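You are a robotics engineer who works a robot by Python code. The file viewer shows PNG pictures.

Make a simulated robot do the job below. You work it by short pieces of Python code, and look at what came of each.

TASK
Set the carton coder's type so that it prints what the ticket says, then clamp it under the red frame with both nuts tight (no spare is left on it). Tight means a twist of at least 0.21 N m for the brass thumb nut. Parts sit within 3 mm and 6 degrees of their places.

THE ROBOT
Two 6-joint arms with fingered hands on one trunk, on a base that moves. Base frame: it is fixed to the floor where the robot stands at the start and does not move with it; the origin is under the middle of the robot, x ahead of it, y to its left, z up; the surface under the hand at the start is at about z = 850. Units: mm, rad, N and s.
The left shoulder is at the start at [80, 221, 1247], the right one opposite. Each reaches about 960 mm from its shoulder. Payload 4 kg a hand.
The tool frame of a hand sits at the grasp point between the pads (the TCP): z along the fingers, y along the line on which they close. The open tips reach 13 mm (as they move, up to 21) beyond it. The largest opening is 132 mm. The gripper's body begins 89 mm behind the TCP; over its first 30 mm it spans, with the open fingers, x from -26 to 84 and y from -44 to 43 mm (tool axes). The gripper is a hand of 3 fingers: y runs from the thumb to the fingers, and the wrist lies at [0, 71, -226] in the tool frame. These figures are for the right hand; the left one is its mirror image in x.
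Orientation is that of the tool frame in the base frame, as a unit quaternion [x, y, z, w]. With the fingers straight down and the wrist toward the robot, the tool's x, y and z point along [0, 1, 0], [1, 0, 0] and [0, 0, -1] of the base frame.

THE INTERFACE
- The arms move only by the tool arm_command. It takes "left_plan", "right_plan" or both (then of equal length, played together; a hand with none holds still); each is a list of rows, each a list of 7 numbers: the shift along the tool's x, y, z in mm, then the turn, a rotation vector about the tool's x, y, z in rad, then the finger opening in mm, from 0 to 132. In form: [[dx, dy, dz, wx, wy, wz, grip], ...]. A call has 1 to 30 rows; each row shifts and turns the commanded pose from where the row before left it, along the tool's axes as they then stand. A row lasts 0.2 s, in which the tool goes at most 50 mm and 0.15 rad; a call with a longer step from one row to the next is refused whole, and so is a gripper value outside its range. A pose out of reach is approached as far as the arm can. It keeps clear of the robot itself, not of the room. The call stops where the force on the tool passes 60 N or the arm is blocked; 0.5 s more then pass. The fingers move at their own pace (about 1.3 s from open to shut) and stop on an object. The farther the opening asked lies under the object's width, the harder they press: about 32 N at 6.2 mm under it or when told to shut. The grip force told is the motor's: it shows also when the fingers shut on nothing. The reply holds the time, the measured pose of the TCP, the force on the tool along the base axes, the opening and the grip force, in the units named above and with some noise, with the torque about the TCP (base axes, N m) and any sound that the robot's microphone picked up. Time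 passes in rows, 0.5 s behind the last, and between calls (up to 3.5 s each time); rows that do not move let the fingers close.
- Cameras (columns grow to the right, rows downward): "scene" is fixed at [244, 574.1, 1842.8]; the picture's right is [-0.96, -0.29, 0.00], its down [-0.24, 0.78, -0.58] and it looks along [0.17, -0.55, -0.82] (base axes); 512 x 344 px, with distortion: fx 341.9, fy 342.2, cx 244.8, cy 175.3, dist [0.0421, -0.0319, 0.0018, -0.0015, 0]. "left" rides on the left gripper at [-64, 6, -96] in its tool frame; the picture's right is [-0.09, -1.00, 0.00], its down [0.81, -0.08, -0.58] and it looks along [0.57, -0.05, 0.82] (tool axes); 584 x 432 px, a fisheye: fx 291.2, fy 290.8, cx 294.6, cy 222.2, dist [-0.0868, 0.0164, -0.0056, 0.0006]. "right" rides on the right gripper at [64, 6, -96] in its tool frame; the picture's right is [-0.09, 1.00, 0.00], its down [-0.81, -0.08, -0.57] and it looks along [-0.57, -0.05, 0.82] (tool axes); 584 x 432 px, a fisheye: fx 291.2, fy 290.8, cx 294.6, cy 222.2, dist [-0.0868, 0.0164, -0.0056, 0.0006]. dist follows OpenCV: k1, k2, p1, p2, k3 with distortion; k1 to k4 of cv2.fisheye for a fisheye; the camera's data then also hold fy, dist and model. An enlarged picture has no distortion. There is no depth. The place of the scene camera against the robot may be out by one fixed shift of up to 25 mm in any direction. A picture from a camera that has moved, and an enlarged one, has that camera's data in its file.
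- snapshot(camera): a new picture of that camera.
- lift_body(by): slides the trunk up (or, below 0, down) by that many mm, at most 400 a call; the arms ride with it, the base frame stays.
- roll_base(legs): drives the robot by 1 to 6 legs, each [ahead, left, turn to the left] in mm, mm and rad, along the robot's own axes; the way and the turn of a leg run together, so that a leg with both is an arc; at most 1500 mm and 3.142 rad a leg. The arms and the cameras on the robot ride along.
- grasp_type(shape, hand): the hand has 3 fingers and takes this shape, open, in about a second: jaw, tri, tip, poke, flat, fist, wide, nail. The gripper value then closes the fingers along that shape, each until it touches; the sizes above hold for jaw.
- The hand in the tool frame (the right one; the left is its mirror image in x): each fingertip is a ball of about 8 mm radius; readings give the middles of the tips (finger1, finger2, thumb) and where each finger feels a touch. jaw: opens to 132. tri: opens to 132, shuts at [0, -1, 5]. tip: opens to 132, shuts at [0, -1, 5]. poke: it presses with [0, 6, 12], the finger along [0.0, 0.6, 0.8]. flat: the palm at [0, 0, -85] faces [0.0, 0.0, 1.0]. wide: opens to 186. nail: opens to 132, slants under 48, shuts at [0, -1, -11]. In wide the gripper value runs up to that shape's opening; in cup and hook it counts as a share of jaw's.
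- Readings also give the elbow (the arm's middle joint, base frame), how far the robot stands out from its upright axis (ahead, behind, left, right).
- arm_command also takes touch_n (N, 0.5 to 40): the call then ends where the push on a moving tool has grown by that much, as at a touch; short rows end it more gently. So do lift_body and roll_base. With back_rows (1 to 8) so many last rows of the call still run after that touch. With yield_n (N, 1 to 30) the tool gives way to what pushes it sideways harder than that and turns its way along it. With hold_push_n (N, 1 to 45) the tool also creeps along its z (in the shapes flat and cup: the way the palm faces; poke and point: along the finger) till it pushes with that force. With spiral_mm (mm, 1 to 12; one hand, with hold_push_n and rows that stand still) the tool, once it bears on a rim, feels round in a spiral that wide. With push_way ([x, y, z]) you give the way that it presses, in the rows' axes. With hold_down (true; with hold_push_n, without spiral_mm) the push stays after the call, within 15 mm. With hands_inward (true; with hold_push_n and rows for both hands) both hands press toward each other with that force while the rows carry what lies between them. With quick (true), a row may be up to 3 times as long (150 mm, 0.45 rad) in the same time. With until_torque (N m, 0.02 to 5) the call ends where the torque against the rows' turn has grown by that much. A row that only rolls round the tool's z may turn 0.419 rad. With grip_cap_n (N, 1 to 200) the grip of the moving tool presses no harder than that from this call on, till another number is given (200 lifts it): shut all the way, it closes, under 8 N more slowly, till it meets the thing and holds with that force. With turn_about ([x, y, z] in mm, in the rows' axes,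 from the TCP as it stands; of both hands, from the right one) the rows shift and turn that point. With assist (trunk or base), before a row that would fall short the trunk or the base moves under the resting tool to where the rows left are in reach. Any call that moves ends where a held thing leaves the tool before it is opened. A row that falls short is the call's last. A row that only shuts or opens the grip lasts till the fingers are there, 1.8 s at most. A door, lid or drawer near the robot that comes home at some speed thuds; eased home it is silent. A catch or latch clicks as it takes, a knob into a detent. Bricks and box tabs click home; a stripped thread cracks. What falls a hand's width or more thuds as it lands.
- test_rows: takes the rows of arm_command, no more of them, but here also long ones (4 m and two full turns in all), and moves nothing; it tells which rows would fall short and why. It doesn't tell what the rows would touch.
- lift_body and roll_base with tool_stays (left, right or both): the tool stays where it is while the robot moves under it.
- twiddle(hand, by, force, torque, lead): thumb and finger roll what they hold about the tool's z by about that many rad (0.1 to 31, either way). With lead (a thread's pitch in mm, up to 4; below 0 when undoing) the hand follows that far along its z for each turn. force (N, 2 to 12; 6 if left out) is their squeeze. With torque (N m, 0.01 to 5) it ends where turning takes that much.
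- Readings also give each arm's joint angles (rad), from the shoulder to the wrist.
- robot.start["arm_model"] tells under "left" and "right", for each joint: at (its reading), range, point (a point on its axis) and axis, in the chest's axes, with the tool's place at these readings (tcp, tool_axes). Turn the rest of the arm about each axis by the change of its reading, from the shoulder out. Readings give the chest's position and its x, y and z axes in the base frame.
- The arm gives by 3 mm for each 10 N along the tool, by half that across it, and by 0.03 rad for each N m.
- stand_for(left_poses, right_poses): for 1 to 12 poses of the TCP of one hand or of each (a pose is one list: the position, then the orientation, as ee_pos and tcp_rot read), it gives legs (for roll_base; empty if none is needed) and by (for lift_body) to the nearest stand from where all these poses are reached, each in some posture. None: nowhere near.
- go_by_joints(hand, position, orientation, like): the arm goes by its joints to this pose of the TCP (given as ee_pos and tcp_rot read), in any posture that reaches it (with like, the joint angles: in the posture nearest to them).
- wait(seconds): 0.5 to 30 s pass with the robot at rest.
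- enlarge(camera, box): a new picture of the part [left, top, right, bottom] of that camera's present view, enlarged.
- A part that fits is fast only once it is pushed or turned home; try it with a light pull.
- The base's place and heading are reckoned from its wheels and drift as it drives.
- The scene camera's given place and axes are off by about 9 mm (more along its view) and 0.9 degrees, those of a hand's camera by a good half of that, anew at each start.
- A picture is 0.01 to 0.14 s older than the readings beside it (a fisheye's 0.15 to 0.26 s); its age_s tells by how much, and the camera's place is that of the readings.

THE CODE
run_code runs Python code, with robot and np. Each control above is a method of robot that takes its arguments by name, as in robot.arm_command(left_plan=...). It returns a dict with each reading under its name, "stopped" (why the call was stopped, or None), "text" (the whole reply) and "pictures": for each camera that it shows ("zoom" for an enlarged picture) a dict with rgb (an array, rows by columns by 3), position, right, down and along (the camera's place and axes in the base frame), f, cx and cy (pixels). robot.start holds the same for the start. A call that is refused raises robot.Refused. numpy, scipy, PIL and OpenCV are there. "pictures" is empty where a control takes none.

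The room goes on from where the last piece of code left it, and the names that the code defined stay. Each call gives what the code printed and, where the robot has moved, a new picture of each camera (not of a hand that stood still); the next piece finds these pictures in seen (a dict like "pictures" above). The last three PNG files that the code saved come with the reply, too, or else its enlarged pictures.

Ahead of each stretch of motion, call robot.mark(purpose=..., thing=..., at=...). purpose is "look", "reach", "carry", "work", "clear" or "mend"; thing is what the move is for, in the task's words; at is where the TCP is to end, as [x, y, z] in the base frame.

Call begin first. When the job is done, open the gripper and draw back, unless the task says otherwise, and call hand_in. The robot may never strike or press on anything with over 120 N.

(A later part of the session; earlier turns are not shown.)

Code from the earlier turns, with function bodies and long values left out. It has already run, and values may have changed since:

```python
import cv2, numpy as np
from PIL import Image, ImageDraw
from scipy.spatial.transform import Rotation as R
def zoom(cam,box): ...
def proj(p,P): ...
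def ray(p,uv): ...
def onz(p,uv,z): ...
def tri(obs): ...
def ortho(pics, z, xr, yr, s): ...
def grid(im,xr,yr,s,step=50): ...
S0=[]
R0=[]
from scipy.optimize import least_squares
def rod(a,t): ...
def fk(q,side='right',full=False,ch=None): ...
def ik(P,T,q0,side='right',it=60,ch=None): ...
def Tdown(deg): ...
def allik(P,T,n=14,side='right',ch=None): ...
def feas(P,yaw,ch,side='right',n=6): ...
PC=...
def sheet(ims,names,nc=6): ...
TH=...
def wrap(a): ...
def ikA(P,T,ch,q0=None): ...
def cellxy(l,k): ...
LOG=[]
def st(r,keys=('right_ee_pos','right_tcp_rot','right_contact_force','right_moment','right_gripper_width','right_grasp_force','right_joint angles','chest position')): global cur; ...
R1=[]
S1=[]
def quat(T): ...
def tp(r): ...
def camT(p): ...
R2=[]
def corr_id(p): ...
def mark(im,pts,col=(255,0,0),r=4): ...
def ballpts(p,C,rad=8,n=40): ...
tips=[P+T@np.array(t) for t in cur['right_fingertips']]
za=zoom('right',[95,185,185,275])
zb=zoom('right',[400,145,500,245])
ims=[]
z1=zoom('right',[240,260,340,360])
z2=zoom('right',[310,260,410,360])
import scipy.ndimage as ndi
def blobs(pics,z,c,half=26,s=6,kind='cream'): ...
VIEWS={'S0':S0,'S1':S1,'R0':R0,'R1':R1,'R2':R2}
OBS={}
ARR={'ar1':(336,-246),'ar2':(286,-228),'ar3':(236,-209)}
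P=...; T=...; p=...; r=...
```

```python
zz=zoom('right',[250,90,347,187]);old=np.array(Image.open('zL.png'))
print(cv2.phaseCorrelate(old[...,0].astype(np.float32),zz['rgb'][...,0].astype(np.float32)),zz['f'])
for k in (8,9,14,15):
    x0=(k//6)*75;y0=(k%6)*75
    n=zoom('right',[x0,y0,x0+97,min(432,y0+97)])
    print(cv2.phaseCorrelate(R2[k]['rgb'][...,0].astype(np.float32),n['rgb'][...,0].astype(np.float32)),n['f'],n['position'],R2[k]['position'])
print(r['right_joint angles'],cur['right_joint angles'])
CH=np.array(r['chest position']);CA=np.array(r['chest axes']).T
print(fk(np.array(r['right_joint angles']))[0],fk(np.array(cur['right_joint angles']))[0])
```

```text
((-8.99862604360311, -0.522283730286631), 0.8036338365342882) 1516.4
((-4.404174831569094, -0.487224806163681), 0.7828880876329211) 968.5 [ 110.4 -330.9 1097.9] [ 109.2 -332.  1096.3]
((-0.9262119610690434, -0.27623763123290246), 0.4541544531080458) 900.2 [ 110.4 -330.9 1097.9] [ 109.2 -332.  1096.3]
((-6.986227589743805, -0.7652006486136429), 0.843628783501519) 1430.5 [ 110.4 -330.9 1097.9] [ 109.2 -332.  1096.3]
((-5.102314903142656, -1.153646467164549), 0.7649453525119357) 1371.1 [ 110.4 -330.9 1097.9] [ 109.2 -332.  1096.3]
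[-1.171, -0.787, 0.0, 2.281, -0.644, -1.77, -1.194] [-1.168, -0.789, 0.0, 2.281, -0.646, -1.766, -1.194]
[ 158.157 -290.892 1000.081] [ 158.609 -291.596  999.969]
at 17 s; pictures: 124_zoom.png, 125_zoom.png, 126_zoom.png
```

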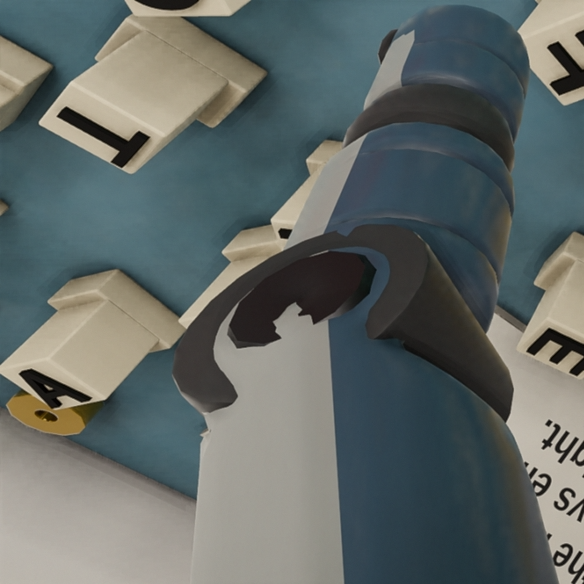

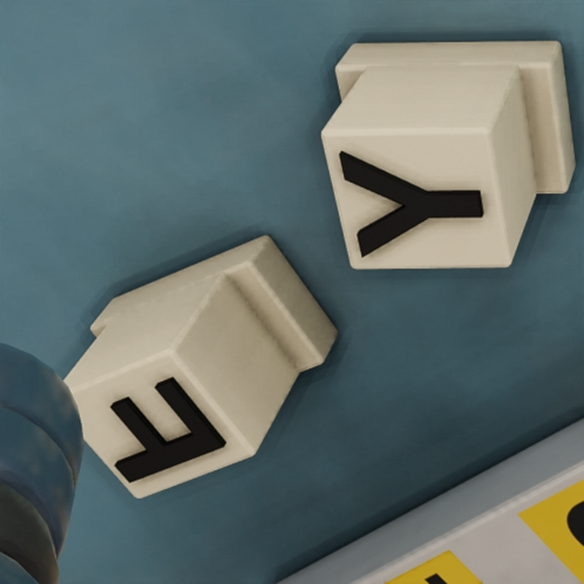

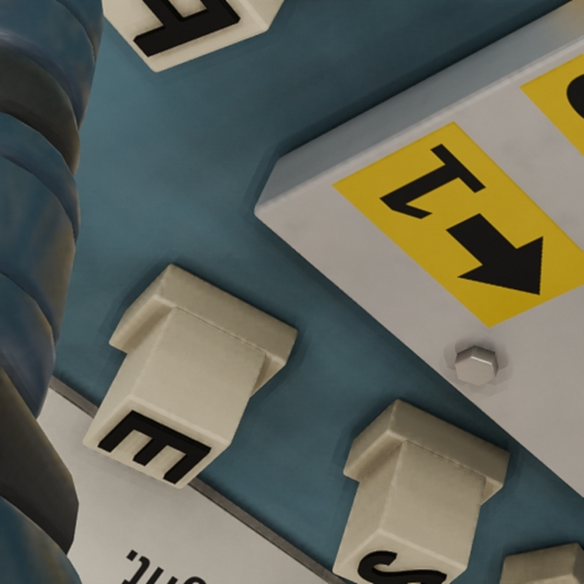

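```python
def orth(M):
    u,_,v=np.linalg.svd(M);return u@v
# nominal camera in tool
smp=[(robot.start,robot.start['pictures']['right']),(LOG[1],R1[0]),(LOG[2],R2[0]),(r,p)]
NR=orth(np.mean([tp(a)[1].T@camT(b) for a,b in smp],0));NP=np.array([64,6,-96.])
print(NR)
def tool_from_cam(p):
    T=orth(camT(p))@NR.T;return p['position']-T@NP,T
def avgpose(L):
    return np.mean([a for a,b in L],0),orth(np.mean([b for a,b in L],0))
VP={'R0':avgpose([tool_from_cam(R0[0]),tp(robot.start)]),'R1':avgpose([tool_from_cam(R1[0]),tp(LOG[1])]),'R2':avgpose([tool_from_cam(R2[0]),tp(LOG[2])])}
def camray(p,X):
    d=orth(camT(p)).T@(X-p['position']);return d/np.linalg.norm(d)
RAYS={}
bad={('S0','C'),('S1','C'),('S1','F'),('R0','M'),('R1','P2'),('R1','N'),('R2','P2')}
for (vn,n),X in OBS.items():
    if (vn,n) in bad or (vn=='S1' and n!='A2'):continue
    RAYS[('S' if vn[0]=='S' else vn,n)]=camray(VIEWS[vn][0],X)
SIL=[]
ft=np.array(cur['right_fingertips'])
for z,k,pts in[(za,2,[(345,174),(400,187),(430,215),(443,250),(300,183)]),(zb,0,[(242,168),(196,180),(164,208),(151,245),(281,177)]),(zb,1,[(181,349),(141,360),(118,385),(112,408)])]:
    for uv in pts:SIL.append((orth(camT(z)).T@ray(z,uv),ft[k]))
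def rv(v):return R.from_rotvec(v).as_matrix()
def grp(n):return 'plate' if n.startswith('ar') else 'glyph'
PTS={n:np.array(c,float) for n,c in {**PC,**ARR}.items()}
def BA(wsil=.6,verbose=True):
    global MR,MP,HT,VE,PTS,SE
    vs=list(VP);ns=sorted({n for _,n in RAYS});gs=sorted({grp(n) for n in ns})
    def un(x):
        i=0;M=x[:6];sc=x[6:12];od=x[12:15];rad=x[15];i=16
        h=dict(zip(gs,x[i:i+len(gs)]));i+=len(gs)
        v={a:x[i+6*k:i+6*k+6] for k,a in enumerate(vs)};i+=6*len(vs)
        pt={n:x[i+2*k:i+2*k+2] for k,n in enumerate(ns)}
        return M,sc,od,rad,h,v,pt
    def poses(x):
        M,sc,od,rad,h,v,pt=un(x);mr=NR@rv(M[3:]/1000);mp=NP+M[:3];C={};TP={}
        for a in vs:
            P,T=VP[a];P=P+v[a][:3];T=rv(v[a][3:]/1000)@T
            if a=='R0':Z=rv([0,0,od[2]/1000]);P=Z@P+[od[0],od[1],0];T=Z@T
            C[a]=(P+T@mp,T@mr);TP[a]=(P,T)
        C['S']=(S0[0]['position']+sc[:3],rv(sc[3:]/1000)@orth(camT(S0[0])))
        return mr,mp,C,TP
    def f(x):
        M,sc,od,rad,h,v,pt=un(x);mr,mp,C,_=poses(x)
        o=[M[:3]/4,M[3:]/7,sc[:3]/18,sc[3:]/15,od/np.array([4,4,5]),[(rad-8.3)/.4]]
        for a in vs:o+=[v[a][:3]/.7,v[a][3:]/1.5]
        for (a,n),d in RAYS.items():
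            c,T=C[a];w=np.r_[pt[n],h[grp(n)]]-c;L=np.linalg.norm(w)
            o.append((w/L-T@d)*L/(.15+L*.0004))
        for d,t in SIL:o.append([(np.linalg.norm(np.cross(t-mp,mr@d))-rad)/wsil])
        return np.concatenate(o)
    x0=np.r_[np.zeros(15),8.3,[HT.get(g,880) for g in gs],np.zeros(6*len(vs)),np.concatenate([PTS[n][:2] for n in ns])]
    s=least_squares(f,x0,loss='soft_l1',f_scale=2)
    M,sc,od,rad,h,v,pt=un(s.x);MR,MP,C,VE=poses(s.x);HT.update(h);PTS.update(pt);SE=C['S']
    sd=np.sqrt(np.diag(np.linalg.inv(s.jac.T@s.jac)))
    if verbose:
        print('mount',M,'sd',sd[:6],'\nscene',sc,'odo',od,'rad',rad,'h',h,sd[16:16+len(gs)],'cost',s.cost,len(s.fun))
        print({a:np.round(b,1).tolist() for a,b in v.items()})
        res=f(s.x);k=16+6*len(vs);e=np.linalg.norm(res[k:k+3*len(RAYS)].reshape(-1,3),axis=1)
        print('worst',[(list(RAYS)[i],round(e[i],1)) for i in np.argsort(-e)[:6]],'sil',res[k+3*len(RAYS):]*wsil)
HT={'glyph':897.,'plate':866.}
BA();print({n:np.round(v,1).tolist() for n,v in PTS.items()})
```

```text
[[-0.094 -0.815 -0.572]
 [ 0.996 -0.078 -0.053]
 [-0.001 -0.574  0.819]]
mount [ 3.807  1.642 -5.771  0.642  5.212 -6.957] sd [0.419 0.467 0.708 1.497 2.579 2.498] 
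scene [  5.388  -3.866 -10.012   0.135  -3.529  -8.708] odo [-0.03   0.431  0.32 ] rad 8.35245501519664 h {'glyph': np.float64(891.154287594492), 'plate': np.float64(870.9438047634977)} [1.459 1.491] cost 5.131237680506246 237
{'R0': [-0.0, 0.0, 0.1, 0.1, -0.1, 0.0], 'R1': [0.1, -0.2, -0.1, -0.5, -0.3, 0.1], 'R2': [-0.1, 0.2, -0.0, -0.4, 0.2, -0.0]}
worst [(('R1', 'L'), np.float64(0.7)), (('R1', 'F'), np.float64(0.6)), (('S', 'E'), np.float64(0.5)), (('S', 'T'), np.float64(0.4)), (('R2', 'L'), np.float64(0.4)), (('R2', 'F'), np.float64(0.4))] sil [ 0.009  0.045  0.097  0.326  0.293 -0.063  0.077  0.133  0.072 -0.326 -0.252 -0.003 -0.071 -0.219]
{'P1': [511.1, -25.1], '3a': [467.9, -144.3], '2a': [433.1, -210.3], 'E': [420.5, -283.0], '7': [491.9, -379.1], 'M': [422.3, -368.7], 'T': [409.0, -433.2], 'P2': [460.2, -491.0], 'U': [528.3, -498.3], 'O': [338.7, -432.8], 'F': [295.1, -331.4], 'X': [250.1, -433.4], 'Y': [227.4, -320.1], 'L': [155.9, -285.8], '5': [150.0, -381.1], '2b': [97.7, -544.2], 'N': [591.9, -568.8], '3b': [554.8, -632.9], 'K': [462.0, -699.8], 'C': [603.1, -500.3], 'R': [517.2, -761.9], 'A2': [436.5, -772.2], '4': [70.7, -652.0], 'A1': [564.1, -429.0], 'ar1': [334.3, -243.1], 'ar2': [283.6, -224.5], 'ar3': [232.9, -206.0]}
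at 17 s; pictures: none, as the robot has not moved
```

```python
def withpose(p,c,T):
    q=dict(p);q['position']=np.array(c);q['right'],q['down'],q['along']=T[:,0],T[:,1],T[:,2];return q
def fixv(vn):
    if vn[0]=='S':c,T=SE
    else:P,Tt=VE[vn];c,T=P+Tt@MP,Tt@MR
    return [withpose(p,c,T) for p in VIEWS[vn]]
def ortho2(pics,z,c,ang,hw,hh,s,gain=1):
    # centre c, picture-up = heading ang (deg); hw half width, hh half height (mm)
    a=np.radians(ang);up=np.array([np.cos(a),np.sin(a),0]);rt=np.array([np.sin(a),-np.cos(a),0])
    U=(np.arange(int(2*hw*s))+.5)/s-hw;V=hh-(np.arange(int(2*hh*s))+.5)/s
    P=np.array([c[0],c[1],z])+U[None,:,None]*rt+V[:,None,None]*up
    out=np.zeros(P.shape,np.uint8);best=np.zeros(P.shape[:2])
    for p in pics:
        uv=proj(p,P).astype(np.float32);h,w=p['rgb'].shape[:2]
        m=np.minimum(np.minimum(uv[...,0],w-1-uv[...,0]),np.minimum(uv[...,1],h-1-uv[...,1]))
        m[((P-p['position'])@p['along'])<=0]=-1
        k=m>best
        if not k.any():continue
        im=cv2.remap(np.ascontiguousarray(p['rgb']),uv[...,0],uv[...,1],cv2.INTER_CUBIC)
        out[k]=im[k];best[k]=m[k]
    if gain!=1:out=(255*(out/255.)**(1/gain)).astype(np.uint8)
    return out
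def ticks(im,hw,hh,s,step=10,lab=5):
    I=Image.fromarray(im.copy());D=ImageDraw.Draw(I)
    for i in range(-int(hw//step),int(hw//step)+1):
        u=(i*step+hw)*s;D.line([(u,0),(u,8)],fill=(255,0,0))
        if i%lab==0:D.text((u+2,8),str(i*step),fill=(255,0,0))
    for i in range(-int(hh//step),int(hh//step)+1):
        v=(hh-i*step)*s;D.line([(0,v),(8,v)],fill=(255,0,0))
        if i%lab==0:D.text((10,v-5),str(i*step),fill=(255,0,0))
    return np.array(I)
d=PTS['ar1']-PTS['ar3'];HA=np.degrees(np.arctan2(d[1],d[0]));print(HA,np.linalg.norm(d)/2)
a=np.radians(HA);HC=PTS['ar2']+170*np.array([-np.sin(a),np.cos(a)]);print(HC)
for vn in('S0','R2'):
    Image.fromarray(ticks(ortho2(fixv(vn),881,HC,HA,160,90,4.5,1.6),160,90,4.5)).save(f'h_{vn}.png')
```

```text
-20.09742137225716 53.97719154786964
[342.019 -64.849]
at 17 s; pictures: h_S0.png, h_R2.png
```

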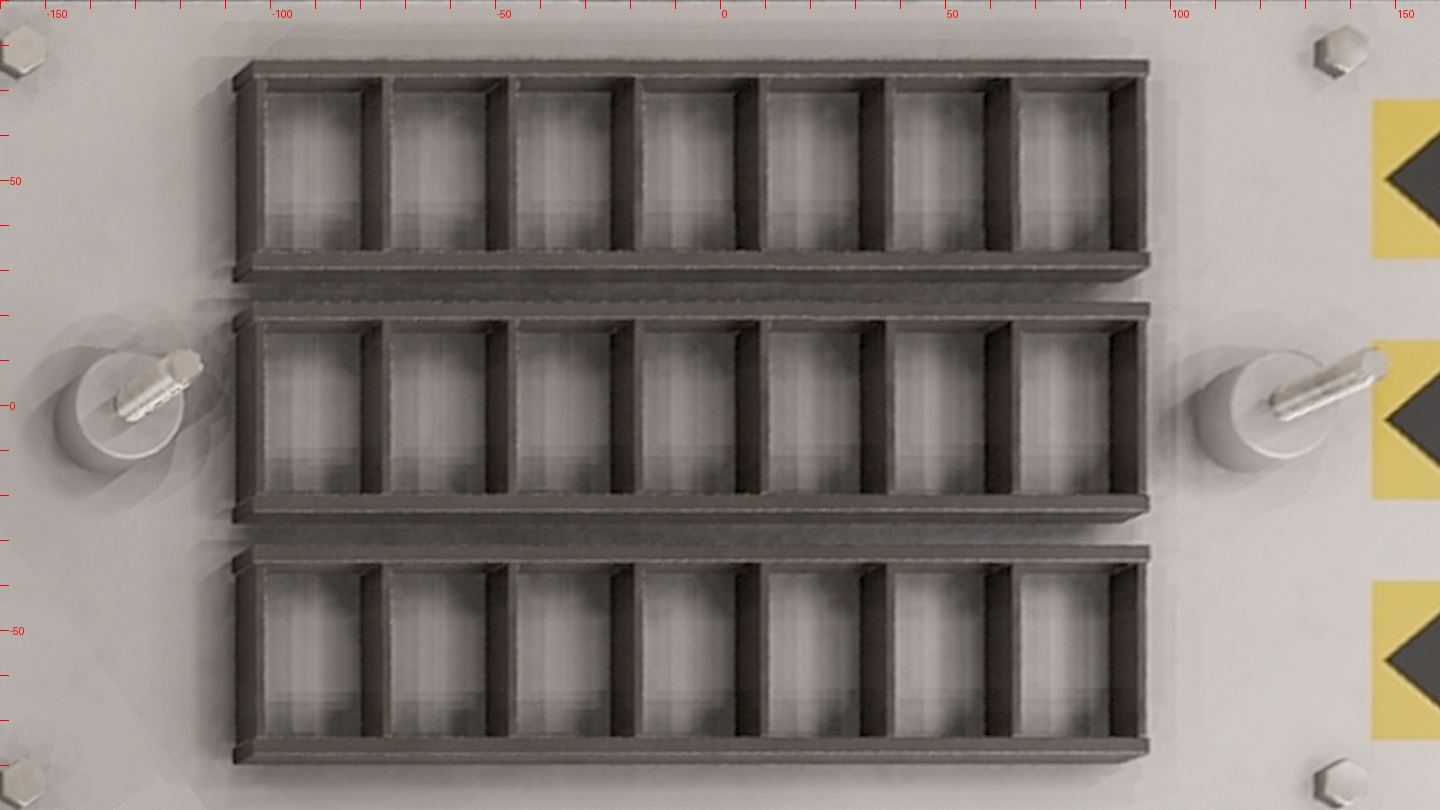

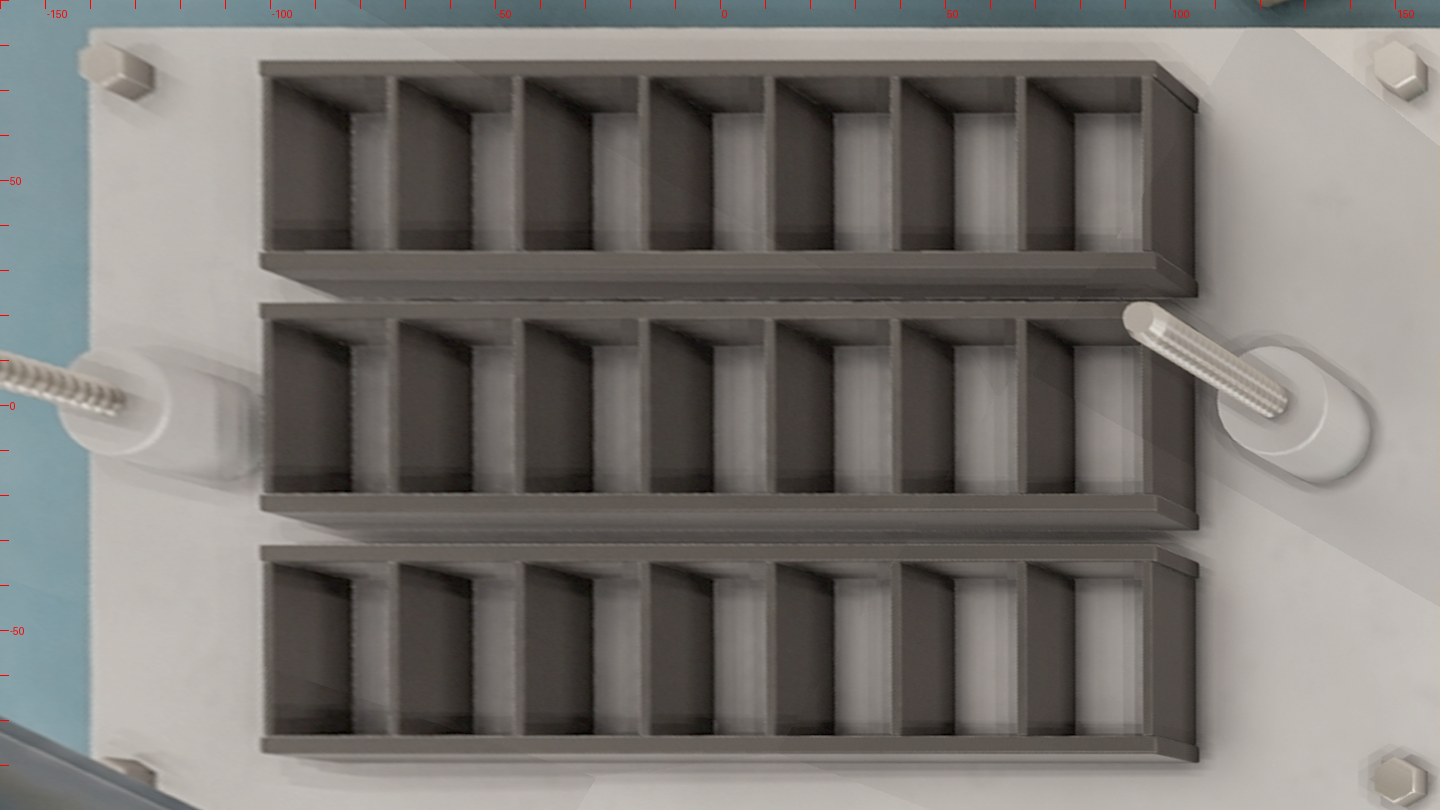

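```python
V2=fixv('R2')
ims=[]
for n in('L','Y','F','X'):
    ims.append(ticks(ortho2(V2,890.5,PTS[n],TH.get(n,150),22,22,8),22,22,8,step=5,lab=2))
ims2=[]
for n in('L','Y','F','X'):
    ims2.append(ticks(ortho2(V2,860,PTS[n],TH.get(n,150),22,22,8),22,22,8,step=5,lab=2))
Image.fromarray(np.vstack([np.hstack(ims),np.hstack(ims2)])).save('t.png')
```

```text
at 17 s; pictures: t.png
```

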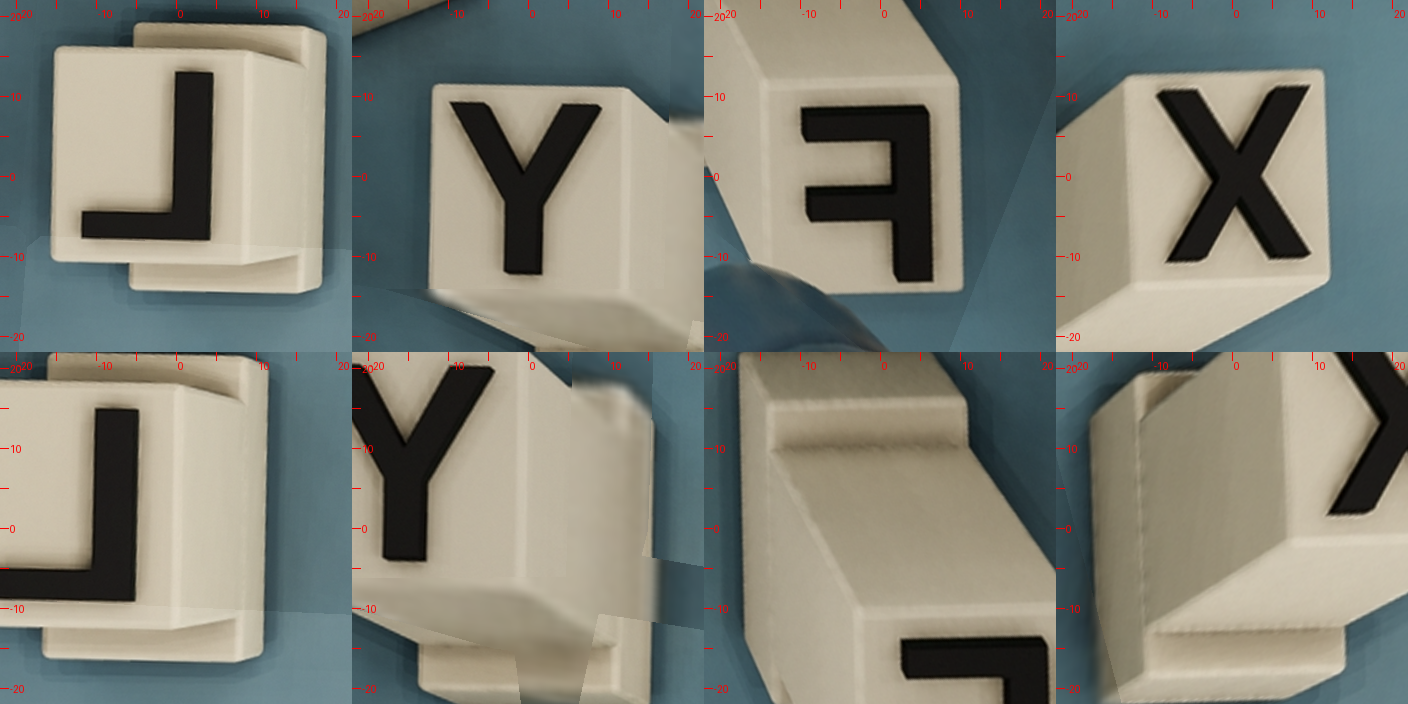

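```python
import time
print(np.abs(camT(R2[8])-camT(R2[20])).max())
src='''
DIM=dict(w=24.,d=27.,h=40.,fl=37.,fh=12.,r=.8)
def Rz(deg):
    a=np.radians(deg);return np.array([[np.cos(a),-np.sin(a),0],[np.sin(a),np.cos(a),0],[0,0,1.]])
# piece frame: origin bottom centre, x = top of letter, y = left, z up
def piece_boxes(P,T,cls=1):
    D=DIM;return [(P+T@np.array([0,0,D['h']/2]),T,np.array([D['d'],D['w'],D['h']])/2,cls),(P+T@np.array([0,0,D['fh']/2]),T,np.array([D['fl'],D['w'],D['fh']])/2,cls)]
def cast(c,dirs,boxes):
    tb=np.full(len(dirs),1e9);ib=np.full(len(dirs),-1);ax=np.zeros(len(dirs),int)
    for k,(C,T,H,cls) in enumerate(boxes):
        o=(c-C)@T;d=dirs@T;d=np.where(np.abs(d)<1e-12,1e-12,d)
        t1=(-H-o)/d;t2=(H-o)/d;lo=np.minimum(t1,t2);tn=lo.max(1);tf=np.maximum(t1,t2).min(1)
        m=(tn<tf)&(tn>0)&(tn<tb);tb[m]=tn[m];ib[m]=k;ax[m]=lo.argmax(1)[m]
    return tb,ib,ax
def box_edges(c,box,r,step,sil_only=True,top_only=False,trim=1.5):
    C,T,H,cls=box;o=(c-C)@T;X=[];Dd=[];N=[];K=[]
    for a in range(3):
        b,e=(a+1)%3,(a+2)%3
        for sb in(-1,1):
            for se in(-1,1):
                vb=sb*o[b]>H[b]-r;ve=se*o[e]>H[e]-r
                if not(vb or ve) or (sil_only and vb and ve):continue
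                if top_only and not((b==2 and sb>0) or (e==2 and se>0)):continue
                L=H[a]-trim
                if L<=.5:continue
                n=max(1,int(2*L/step));p=np.zeros((n,3));p[:,a]=(np.arange(n)+.5)/n*2*L-L;p[:,b]=sb*(H[b]-r);p[:,e]=se*(H[e]-r)
                d=np.zeros(3);d[a]=1;nn=np.cross(p-o,d);nn/=np.linalg.norm(nn,axis=1)[:,None]
                out=np.zeros(3)
                if vb and ve: out[b if b==2 else e]=-1 if (b==2 or e==2) else 1; out=np.zeros(3);out[2]=-1
                else: out[b]=sb;out[e]=se
                nn*=np.sign(nn@out+1e-12)[:,None]
                if vb and ve:
                    q=np.zeros(3);q[b]=sb;q[e]=se;p=p+q*r*.707
                else:p=p+r*nn
                X.append(C+p@T.T);Dd.append(np.tile(T@d,(n,1)));N.append(nn@T.T);K.append(np.full(n,vb and ve))
    if not X:return [np.zeros((0,3))]*3+[np.zeros(0,bool)]
    return np.vstack(X),np.vstack(Dd),np.vstack(N),np.concatenate(K)
def sample_prof(tiles,c,Tc,X,D,N,offs):
    n=len(X);out=np.zeros((n,len(offs),3),np.float32);best=np.zeros(n)
    Q=X[:,None,None]+N[:,None,None]*offs[None,:,None,None]+D[:,None,None]*np.array([-.4,-.2,0,.2,.4])[None,None,:,None]
    q=(Q-c)@Tc;a=q[...,0]/q[...,2];b=q[...,1]/q[...,2]
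    for p in tiles:
        if 'bl' not in p:p['bl']=cv2.GaussianBlur(np.sqrt(p['rgb'].astype(np.float32)/255),(0,0),.8)
        u=(p['f']*a+p['cx']).astype(np.float32);v=(p['f']*b+p['cy']).astype(np.float32);h,w=p['rgb'].shape[:2]
        m=np.minimum(np.minimum(u,w-1-u),np.minimum(v,h-1-v)).min((1,2));m=np.minimum(m,20)*p['f'];m[(q[...,2]<=0).any((1,2))]=-1;k=m>best
        if not k.any():continue
        s=cv2.remap(p['bl'],u[k].reshape(k.sum(),-1),v[k].reshape(k.sum(),-1),cv2.INTER_LINEAR)
        out[k]=s.reshape(k.sum(),len(offs),5,3).mean(2);best[k]=m[k]
    return out,best>0
def solve_edges(S,offs,J,sig,x_prev,grid_rng,w0=.12):
    # S scores [n,k]; J [n,m] shift along normal per parameter; prior sig on x_prev+x
    ds=offs[1]-offs[0];n=len(S);idx=np.arange(n);x=np.zeros(J.shape[1])
    if grid_rng:
        Sb=ndi.gaussian_filter1d(np.minimum(S,np.percentile(S.max(1),60)),.3/ds,axis=1);g=np.arange(-grid_rng,grid_rng+.01,.25);bs=-1
        for gx in g:
            dd=J[:,0,None]*gx+J[:,1,None]*g[None];k=np.clip(np.round((dd-offs[0])/ds).astype(int),0,len(offs)-1)
            sc=Sb[idx[:,None],k].sum(0)
            if sc.max()>bs:bs=sc.max();x[0]=gx;x[1]=g[sc.argmax()]
    for wd in ([.8,.6,.4,.3,.3] if grid_rng else [.5,.35,.3,.3]):
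        dd=J@x;W=S*np.exp(-.5*((offs[None]-dd[:,None])/wd)**2)
        pk=(S>=np.roll(S,1,1))&(S>np.roll(S,-1,1));pk[:,[0,-1]]=False
        k=np.clip((W*pk).argmax(1),1,len(offs)-2);y0,y1,y2=S[idx,k-1],S[idx,k],S[idx,k+1]
        m=offs[k]+ds*np.clip(.5*(y0-y2)/np.minimum(y0-2*y1+y2,-1e-9),-.5,.5)
        st_=np.minimum(y1/.08,1)*pk[idx,k]
        for _ in range(4):
            e=m-J@x;w=st_*np.maximum(0,1-(e/(2*wd))**2)**2/w0**2/6
            A=J.T@(J*w[:,None])+np.diag(1/sig**2);x=np.linalg.solve(A,J.T@(w*m)-x_prev/sig**2)
    e=m-J@x;inl=(np.abs(e)<.3)&(st_>.4)
    return x,e,inl,np.sqrt(np.diag(np.linalg.inv(A)))
def unit(v):return v/np.linalg.norm(v,axis=-1,keepdims=True)
def fit_piece(tiles,c,Tc,P,T,sig,others=(),mask=None,rng=3.):
    # sig: xyz (mm), rot about piece centre (rad), base axes
    P=np.array(P,float);T=T.copy();tot=np.zeros(6);sig=np.array(sig,float)
    for it in range(3):
        bx=piece_boxes(P,T);E=[box_edges(c,b,DIM['r'],.7) for b in bx];X,D,N,K=[np.concatenate(z) for z in zip(*E)]
        _,ib,_=cast(c,unit(X+N*.7-c),bx);ok=ib<0
        if len(others):
            t,ib,_=cast(c,unit(X+N*.3-c),others);ok&=t>np.linalg.norm(X-c,axis=1)-1
            t,ib,_=cast(c,unit(X-N*.3-c),others);ok&=t>np.linalg.norm(X-c,axis=1)-1
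        if mask is not None:ok&=~mask((X-c)@Tc)
        X,D,N=X[ok],D[ok],N[ok];R_=rng+1 if it==0 else 1.5;offs=np.arange(-R_,R_+.01,.08)
        pr,ok=sample_prof(tiles,c,Tc,X,D,N,offs);X,D,N,pr=X[ok],D[ok],N[ok],pr[ok]
        if len(X)<15:return None
        f=pr[...,0]*.5+(pr[...,0]-pr[...,2])*2
        S=np.maximum(0,-np.gradient(ndi.gaussian_filter1d(f,1,axis=1),axis=1)/.08)
        C=P+T[:,2]*30;J=np.hstack([N,np.cross(X-C,N)])
        x,e,inl,sd=solve_edges(S,offs,J,sig,tot,rng if it==0 else 0);tot+=x
        dR=rv(x[3:]);P=C+x[:3]+dR@(P-C);T=dR@T
    return dict(P=P,T=T,n=len(X),inl=float(inl.mean()),rms=float(np.sqrt((e[inl]**2).mean())),sd=sd,X=X,ok=inl,e=e,N=N)
def yawof(T):return float(np.degrees(np.arctan2(T[1,0],T[0,0])))
def draw_boxes(p,boxes,col=(255,0,0),im=None):
    im=np.ascontiguousarray(p['rgb'].copy() if im is None else im)
    for C,T,H,_ in boxes:
        V=np.array([[a,b,d] for a in(-1,1) for b in(-1,1) for d in(-1,1)])*H@T.T+C
        if ((V-p['position'])@p['along']).min()<5:continue
        uv=proj(p,V)
        for i in range(8):
            for j in(1,2,4):
                if not i&j:cv2.line(im,tuple(int(x) for x in np.round(uv[i]*16)),tuple(int(x) for x in np.round(uv[i|j]*16)),col,1,cv2.LINE_AA,4)
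    return im
'''
exec(src)
ZT=850.4
def campose(vn):
    if vn[0]=='S':return SE
    P,T=VE[vn];return P+T@MP,T@MR
TH.update({'F':150,'U':-130,'5':-110,'N':15,'R':-30})
POSE={}
for n in('L','Y','5','X','F','O','E'):
    c,Tc=campose('R2');o=fit_piece(R2,c,Tc,[*PTS[n],ZT],Rz(TH[n]),[5,5,2,1e-4,1e-4,.1],rng=4.5)
    print(n,o['P'],round(yawof(o['T']),1),o['n'],o['inl'],o['rms'],o['sd']);POSE[n]=o
ims=[]
for n,k in(('L',None),('Y',None),('F',None)):
    o=POSE[n];p=max(V2,key=lambda p:-np.abs(proj(p,o['P']+[0,0,20])-292).max())
    im=mark(p['rgb'],proj(p,o['X'][o['ok']]),(0,255,0),1);im=mark(im,proj(p,o['X'][~o['ok']]),(255,0,0),1);ims.append(im)
Image.fromarray(np.hstack(ims)).save('t.png')
```

```text
0.0
L [ 158.631 -286.709  856.565] -48.2 229 0.925764192139738 0.06880285592833173 [0.067 0.06  0.283 0.    0.    0.003]
Y [ 223.795 -318.877  854.925] -51.1 268 0.8619402985074627 0.11178782120554086 [0.128 0.031 0.263 0.    0.    0.003]
5 [ 149.142 -379.426  855.779] -110.8 251 0.9721115537848606 0.15839451085258 [0.059 0.061 0.299 0.    0.    0.003]
X [ 247.604 -431.881  853.959] 23.9 273 0.9084249084249084 0.10562864718483478 [0.142 0.101 0.239 0.    0.    0.003]
F [ 290.972 -334.063  856.304] 150.9 274 0.8868613138686131 0.09132182904584334 [0.216 0.025 0.291 0.    0.    0.003]
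O [ 334.629 -431.128  854.042] -52.3 275 0.8436363636363636 0.15272727201304173 [0.266 0.121 0.274 0.    0.    0.003]
E [ 418.662 -283.883  853.037] -94.8 289 0.8166089965397924 0.10119674680284643 [0.318 0.057 0.242 0.    0.    0.003]
at 17 s; pictures: t.png
```

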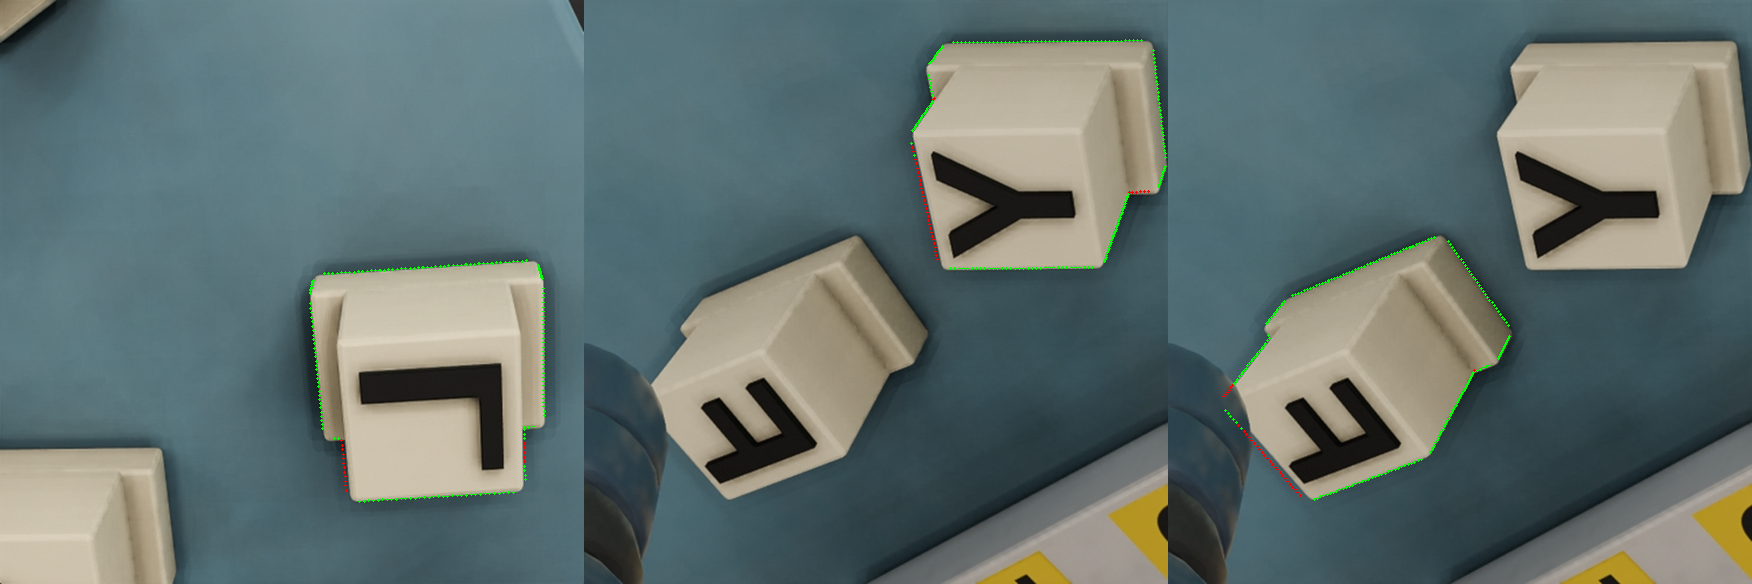

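```python
from scipy.optimize import minimize
c,Tc=campose('R2');names=['L','Y','5','X','F','O','E']
init={n:(POSE[n]['P']+(POSE[n]['P']+[0,0,30]-c)*(850.4-POSE[n]['P'][2])/(POSE[n]['P'][2]+30-c[2]),POSE[n]['T']) for n in names}
def costd(v,show=False):
    DIM.update(w=v[0],d=v[1],h=v[2],fl=v[3],fh=v[4],r=v[5]);s=0
    for n in names:
        P0=init[n][0].copy();P0[2]=890.5-v[2]
        o=fit_piece(R2,c,Tc,P0,init[n][1],[3,3,1e-3,1e-4,1e-4,.1],rng=1.5);e=o['e'];s+=np.mean(np.minimum(e**2,.16))
        if show:print(n,o['P'],round(yawof(o['T']),1),o['inl'],o['rms']);POSE[n]=o
    return s
t0=time.time();x0=np.array([24.5,27,40,37.8,12,.8])
m=minimize(costd,x0,method='Nelder-Mead',options=dict(maxfev=170,initial_simplex=np.vstack([x0,x0+np.diag([.4,-.5,1,.4,-1,.3])])))
print(m.x,m.fun,time.time()-t0);costd(m.x,True)
```

```text
[25.119 27.164 40.085 38.133 12.238  1.102] 0.01715561230453554 122.40863156318665
L [ 160.104 -285.413  850.415] -48.1 1.0 0.0268790876652876
Y [ 226.255 -318.603  850.415] -51.0 1.0 0.020375498976685138
5 [ 150.245 -380.659  850.415] -110.5 0.9964028776978417 0.04842366450110757
X [ 249.97  -433.445  850.415] 23.8 1.0 0.025122963841223436
F [ 295.607 -334.     850.415] 151.2 0.9568345323741008 0.02494373807135996
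O [ 338.554 -432.834  850.415] -51.4 0.9466192170818505 0.04756538240031869
E [ 422.257 -283.227  850.415] -94.9 1.0 0.038061083236623765
at 17 s; pictures: none, as the robot has not moved
```

```python
DIM.update(w=25.1,d=27.1,h=40.05,fl=38.1,fh=12.1,r=1.1)
src2='''
HD=dict(p=28.,lp=54.,cl=39.,tw=3.,td=2.,h=10.)
def cellpos(l,k):return HP+HR@np.array([(2-l)*HD['lp'],(k-4)*HD['p'],0])
def holder_boxes():
    B=[];H=HD
    for l in(-1,0,1):
        for s in(-1,1):B.append((HP+HR@np.array([l*H['lp']+s*(H['cl']+H['tw'])/2,0,H['h']/2]),HR,np.array([H['tw'],7*H['p']+H['td']+1,H['h']])/2,2))
        for k in range(8):B.append((HP+HR@np.array([l*H['lp'],(k-3.5)*H['p'],H['h']/2]),HR,np.array([H['cl'],H['td'],H['h']])/2,2))
    return B
def post_boxes():
    B=[]
    for s in(-1,1):
        B.append((HP+HR@np.array([0,s*128,7]),HR,np.array([13,13,7.]),0));B.append((HP+HR@np.array([0,s*128,25]),HR,np.array([5,5,25.]),0))
    return B
def fit_cam(tiles,c,Tc,others=(),mask=None,rng=3.,sig=(1.5,1.5,1.5,.004,.004,.004),maxd=260):
    c=np.array(c,float);Tc=Tc.copy();tot=np.zeros(6);sig=np.array(sig);hb=holder_boxes()
    plate=[(HP+[0,0,-10],HR,np.array([90,190,10.]),3)];allb=hb+plate+post_boxes()+list(others);cls=np.array([b[3] for b in allb]+[0])
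    for it in range(3):
        if it<2:
            E=[box_edges(c,b,.0,2.,sil_only=False,trim=2.) for b in hb];X,D,N,K=[np.concatenate(z) for z in zip(*E)]
            q=(X-c)@Tc;ok=(q[:,2]>20)&(np.linalg.norm(q,axis=1)<maxd)&(np.abs(q[:,0]/q[:,2])<1.1)&(np.abs(q[:,1]/q[:,2])<1)
            X,D,N=X[ok],D[ok],N[ok];L=np.linalg.norm(X-c,axis=1);I=[];ok=np.ones(len(X),bool);tt=[]
            for s in(-.35,.35):
                t,ib,ax=cast(c,unit(X+N*s-c),allb);k=cls[ib];I.append(np.where(k==3,160,np.where(ax==2,95,65)));ok&=(k>=2)&(t>L-1.5);tt.append(np.abs(t-L))
            if len(others):
                for s in(-2,2):ok&=cast(c,unit(X+N*s-c),list(others))[0]>L
            pol=np.sign(I[1]-I[0]);ok&=(pol!=0)&(np.minimum(*tt)<1.5)
            if mask is not None:ok&=~mask((X-c)@Tc)
            X0,D0,N0=X[ok],D[ok],N[ok]*pol[ok,None]
        R_=rng+1 if it==0 else 1.3;offs=np.arange(-R_,R_+.01,.08)
        pr,ok=sample_prof(tiles,c,Tc,X0,D0,N0,offs);X,D,N,pr=X0[ok],D0[ok],N0[ok],pr[ok]
        if len(X)<30:return None
        S=np.maximum(0,np.gradient(ndi.gaussian_filter1d(pr.mean(2),1,axis=1),axis=1)/.08)
        J=-np.hstack([N,np.cross(X-c,N)])
        x,e,inl,sd=solve_edges(S,offs,J,sig,tot,rng if it==0 else 0,w0=.15);tot+=x
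        c=c+x[:3];Tc=rv(x[3:])@Tc
    return dict(c=c,Tc=Tc,n=len(X),inl=float(inl.mean()),rms=float(np.sqrt((e[inl]**2).mean())),sd=sd,X=X,ok=inl,e=e,N=N,tot=tot)
'''
exec(src2)
HR=Rz(-20.1);HP=np.r_[HC,870.3]+HR@np.array([-.8,3.7,0])
for vn in('R2',):
    c,Tc=campose(vn);t0=time.time()
    o=fit_cam(VIEWS[vn],c,Tc,rng=2,maxd=2000,sig=(2,2,2,1e-5,1e-5,.005));print(vn,o['tot'],o['n'],o['inl'],o['rms'],o['sd'],time.time()-t0)
for key,vals in dict(cl=[38.5,39,39.5,40],td=[1.5,2,2.5],tw=[2.5,3,3.5],h=[9.5,10,10.5,11],p=[27.9,28,28.1]).items():
    old=HD[key];out=[]
    for v in vals:
        HD[key]=v;q=fit_cam(R2,o['c'],o['Tc'],rng=1,maxd=2000,sig=(2,2,2,1e-5,1e-5,.005));out.append((v,round(float(np.mean(np.minimum(q['e']**2,.16))),4)))
    HD[key]=old;print(key,out)
pp=[withpose(p,o['c'],o['Tc']) for p in R2];p=max(pp,key=lambda p:-np.abs(proj(p,cellpos(2,2))-292).max())
im=mark(p['rgb'],proj(p,o['X'][o['ok']]),(0,255,0),0);im=mark(im,proj(p,o['X'][~o['ok']]),(255,0,0),0);Image.fromarray(im).resize((1168,1168)).save('t.png')
```

```text
R2 [-0.997  0.441 -0.183  0.     0.    -0.   ] 2550 0.5835294117647059 0.16390543386930587 [0.098 0.094 0.059 0.    0.    0.   ] 1.6550533771514893
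cl [(38.5, 0.0723), (39, 0.0661), (39.5, 0.0721), (40, 0.0737)]
td [(1.5, 0.0632), (2, 0.0661), (2.5, 0.0731)]
tw [(2.5, 0.0775), (3, 0.0661), (3.5, 0.0711)]
h [(9.5, 0.0487), (10, 0.0661), (10.5, 0.0634), (11, 0.0766)]
p [(27.9, 0.0677), (28, 0.0661), (28.1, 0.0673)]
at 17 s; pictures: t.png
```

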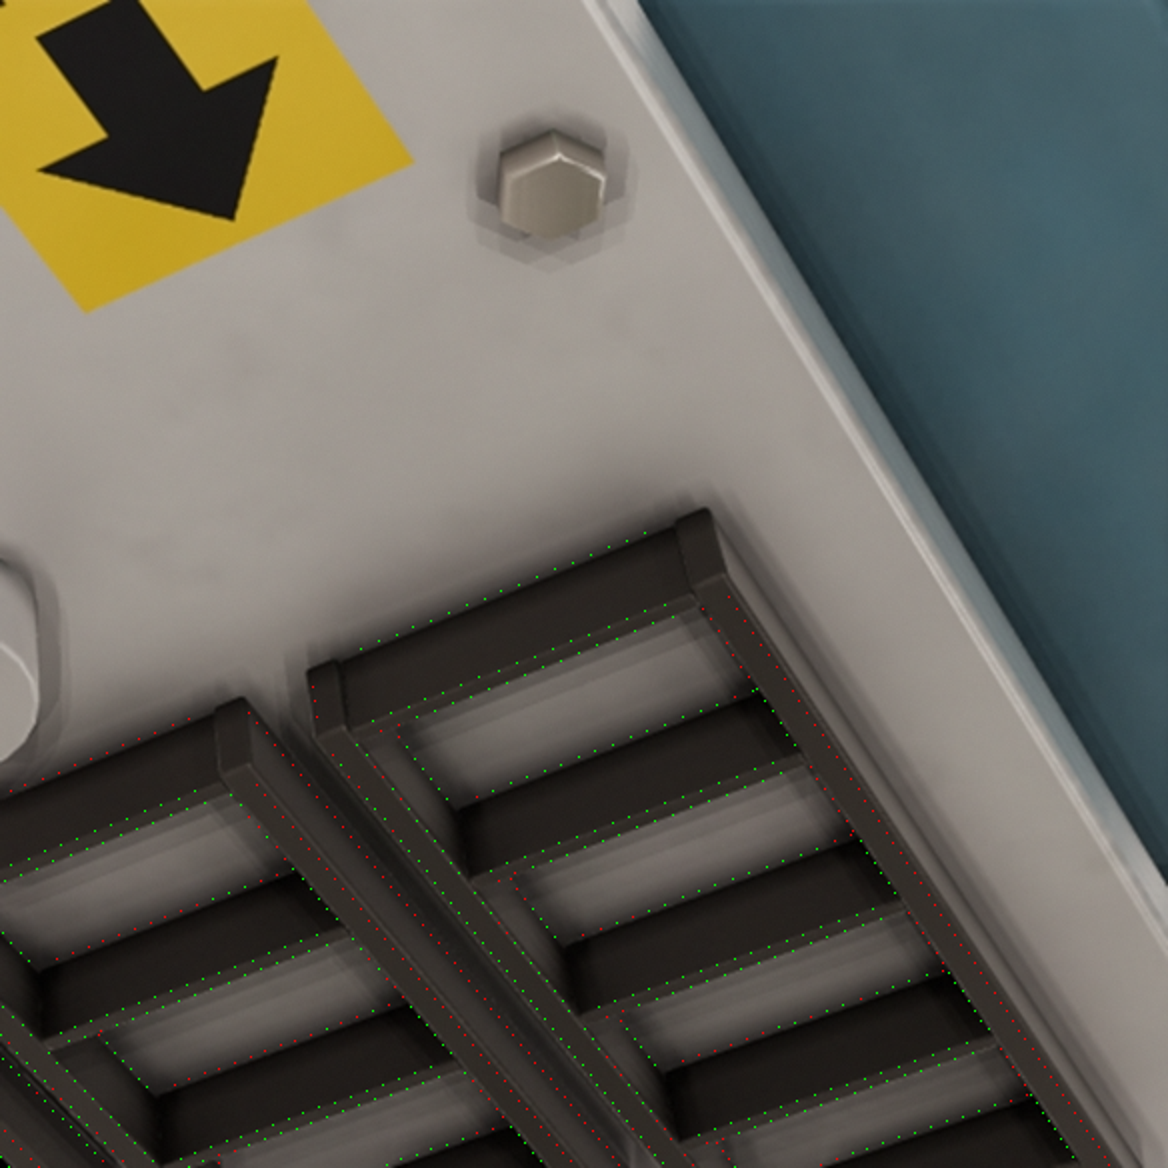

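```python
HP=HP+np.array([1.0,-.44,.18]);HD['h']=9.5
src3='''
def rows_to(poses,grips):
    P,T=CMD;rows=[]
    for (p,t),g in zip(poses,grips):
        rows.append([*map(float,T.T@(p-P)),*map(float,R.from_matrix(T.T@t).as_rotvec()),float(g)]);P,T=p,t
    return rows
def ease(n,k=2):
    v=np.array([min(1,(i+1)/(k+1),(n-i)/(k+1)) for i in range(n)]);return np.cumsum(v)/v.sum()
def line(P1,T1,step=35,rstep=.12,start=None,k=1):
    P0,T0=CMD if start is None else start;P1=np.array(P1,float);w=R.from_matrix(T1@T0.T).as_rotvec();n=1
    while True:
        s=ease(n,k);d=np.diff(np.r_[0,s]).max()
        if d*np.linalg.norm(P1-P0)<=step and d*np.linalg.norm(w)<=rstep:break
        n+=1
    return [(P0+(P1-P0)*a,rv(w*a)@T0) for a in s]
def run(poses,grip,quiet=False,**kw):
    global CMD,cur,GRIP
    g=[grip]*len(poses) if np.isscalar(grip) else list(grip)
    r=robot.arm_command(right_plan=rows_to(poses,g),**kw);cur=r;LOG.append(r);GRIP=g[-1]
    P,T=tp(r)
    if r['stopped'] is None:CMD=(np.array(poses[-1][0]),orth(poses[-1][1]))
    else:CMD=(P,T)
    if not quiet or r['stopped']:
        print('t',r['time_s'],'stop:',r['stopped'],'pos',P,'off',P-poses[-1][0],'rot',R.from_matrix(T@poses[-1][1].T).as_rotvec()*1000,'F',r['right_contact_force'],'w',r['right_gripper_width'],'g',r['right_grasp_force'],'q',r['right_joint angles'])
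    return r
def look(boxes=None):
    if boxes is None:boxes=[[x,y,x+110,y+110] for x in(150,240,330) for y in(90,180,270)]
    return [zoom('right',b) for b in boxes]
def compo(tiles,f=900,a=(-.55,.55),b=(-.5,.5)):
    W=int((a[1]-a[0])*f);H=int((b[1]-b[0])*f);A,B=np.meshgrid(a[0]+np.arange(W)/f,b[0]+np.arange(H)/f)
    out=np.zeros((H,W,3),np.uint8);best=np.zeros((H,W))
    for p in tiles:
        u=(p['f']*A+p['cx']).astype(np.float32);v=(p['f']*B+p['cy']).astype(np.float32);h,w=p['rgb'].shape[:2]
        m=np.minimum(np.minimum(u,w-1-u),np.minimum(v,h-1-v));k=m>best
        if k.any():out[k]=cv2.remap(p['rgb'],u,v,cv2.INTER_AREA if False else cv2.INTER_LINEAR)[k];best[k]=m[k]
    q=dict(tiles[0]);q.update(rgb=out,f=f,cx=-a[0]*f,cy=-b[0]*f);q.pop('bl',None);return q
def camnow(tiles):
    P,T=avgpose([tool_from_cam(tiles[0]),tp(cur)]);return P+T@MP,T@MR
'''
exec(src3)
CMD=(np.array([160,-292,1000.]),Tdown(133))
robot.mark(purpose='reach',thing='type L',at=[160,-285,886])
r=robot.grasp_type(shape='tri',hand='right');st(r);print(r['right_fingertips'])
o=POSE['L'];Tg=Tdown(yawof(o['T'])+180)
r=run(line([*o['P'][:2],915],Tg),44);print(r['right_fingertips'])
```

```text
t 17.9 stopped: None {'ee_pos': [159.3, -291.9, 1001.0], 'tcp_rot': [-0.369, 0.93, 0.001, 0.001], 'contact_force': [0.2, -0.3, -0.5], 'moment': [-0.01, -0.02, 0.01], 'gripper_width': 132.0, 'grasp_force': 0.0, 'joint angles': [-1.171, -0.787, 0.0, 2.281, -0.644, -1.77, -1.194], 'chest position': [-6.2, -110.7, 1581.1]}
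[[12.0, 74.2, 4.5], [-11.5, 74.2, 5.1], [0.2, -75.0, 4.0]]
t 19.4 stop: None pos [ 160.3 -286.3  915. ] off [ 0.196 -0.887  0.   ] rot [-0.716  1.868 -1.513] F [0.0, 0.9, 0.1] w 53.0 g 6.8 q [-1.185, -0.698, 0.0, 1.997, -0.618, -1.635, -1.052]
[[13.3, 35.2, 4.8], [-12.4, 35.3, 4.8], [-0.1, -34.1, 3.6]]
at 19 s; pictures: scene, right
```

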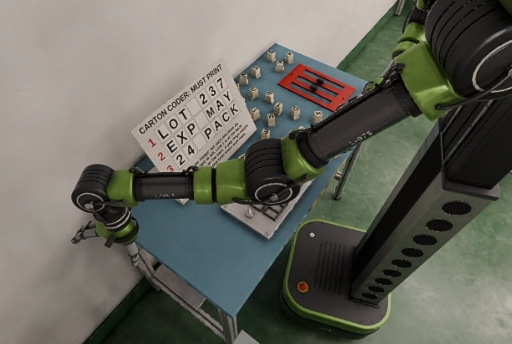

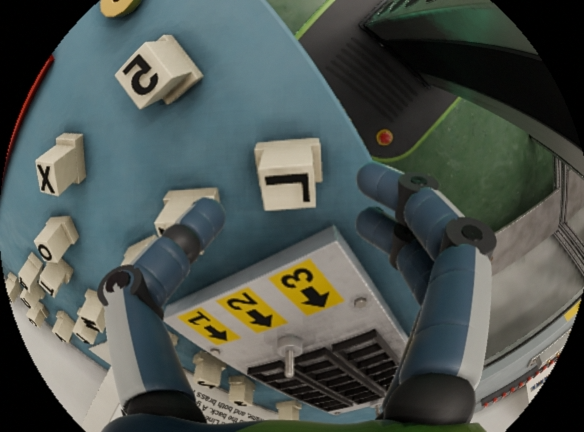

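```python
V3=look([[x,y,x+120,y+120] for x in range(60,440,95) for y in(20,115,210,305)])
c,Tc=camnow(V3);o=fit_piece(V3,c,Tc,POSE['L']['P'],POSE['L']['T'],[3,3,3,1e-3,1e-3,.05],rng=2.5)
print(o['P'],yawof(o['T']),o['inl'],o['rms'],o['sd'])
def sideview(tiles,x,s=4,yr=(-100,100),zr=(-70,30)):
    Y,Z=np.meshgrid(yr[0]+(np.arange(int((yr[1]-yr[0])*s))+.5)/s,zr[0]+(np.arange(int((zr[1]-zr[0])*s))+.5)/s)
    P=np.stack([np.full_like(Y,x),Y,Z],-1);out=np.zeros(P.shape,np.uint8);best=np.zeros(Y.shape)
    for p in tiles:
        p=withpose(p,MP,MR);uv=proj(p,P).astype(np.float32);h,w=p['rgb'].shape[:2]
        m=np.minimum(np.minimum(uv[...,0],w-1-uv[...,0]),np.minimum(uv[...,1],h-1-uv[...,1]));k=m>best
        if k.any():out[k]=cv2.remap(p['rgb'],uv[...,0],uv[...,1],cv2.INTER_LINEAR)[k];best[k]=m[k]
    I=Image.fromarray(out);D=ImageDraw.Draw(I)
    for y in range(yr[0],yr[1]+1,10):
        for z in range(zr[0],zr[1]+1,10):
            u=(y-yr[0])*s;v=(z-zr[0])*s;D.ellipse([u-1,v-1,u+1,v+1],fill=(255,0,0) if y and z else(255,255,0))
    return np.array(I)
Image.fromarray(np.vstack([sideview(V3,9,5),sideview(V3,21,5)])).save('t.png')
print(robot.test_rows(right_plan=[[0,0,0,0,0,0,44]])['text'])
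```

```text
[ 161.385 -286.02   850.747] -48.180890942105414 0.9536679536679536 0.01728578248203997 [0.07  0.052 0.174 0.001 0.001 0.003]
every row is in reach
right fingertips at the last pose, as now bent (base frame): [[131.0, -271.0, 910.0], [149.0, -255.0, 910.0], [179.0, -307.0, 912.0]]
at 20 s; pictures: scene, right, t.png
```

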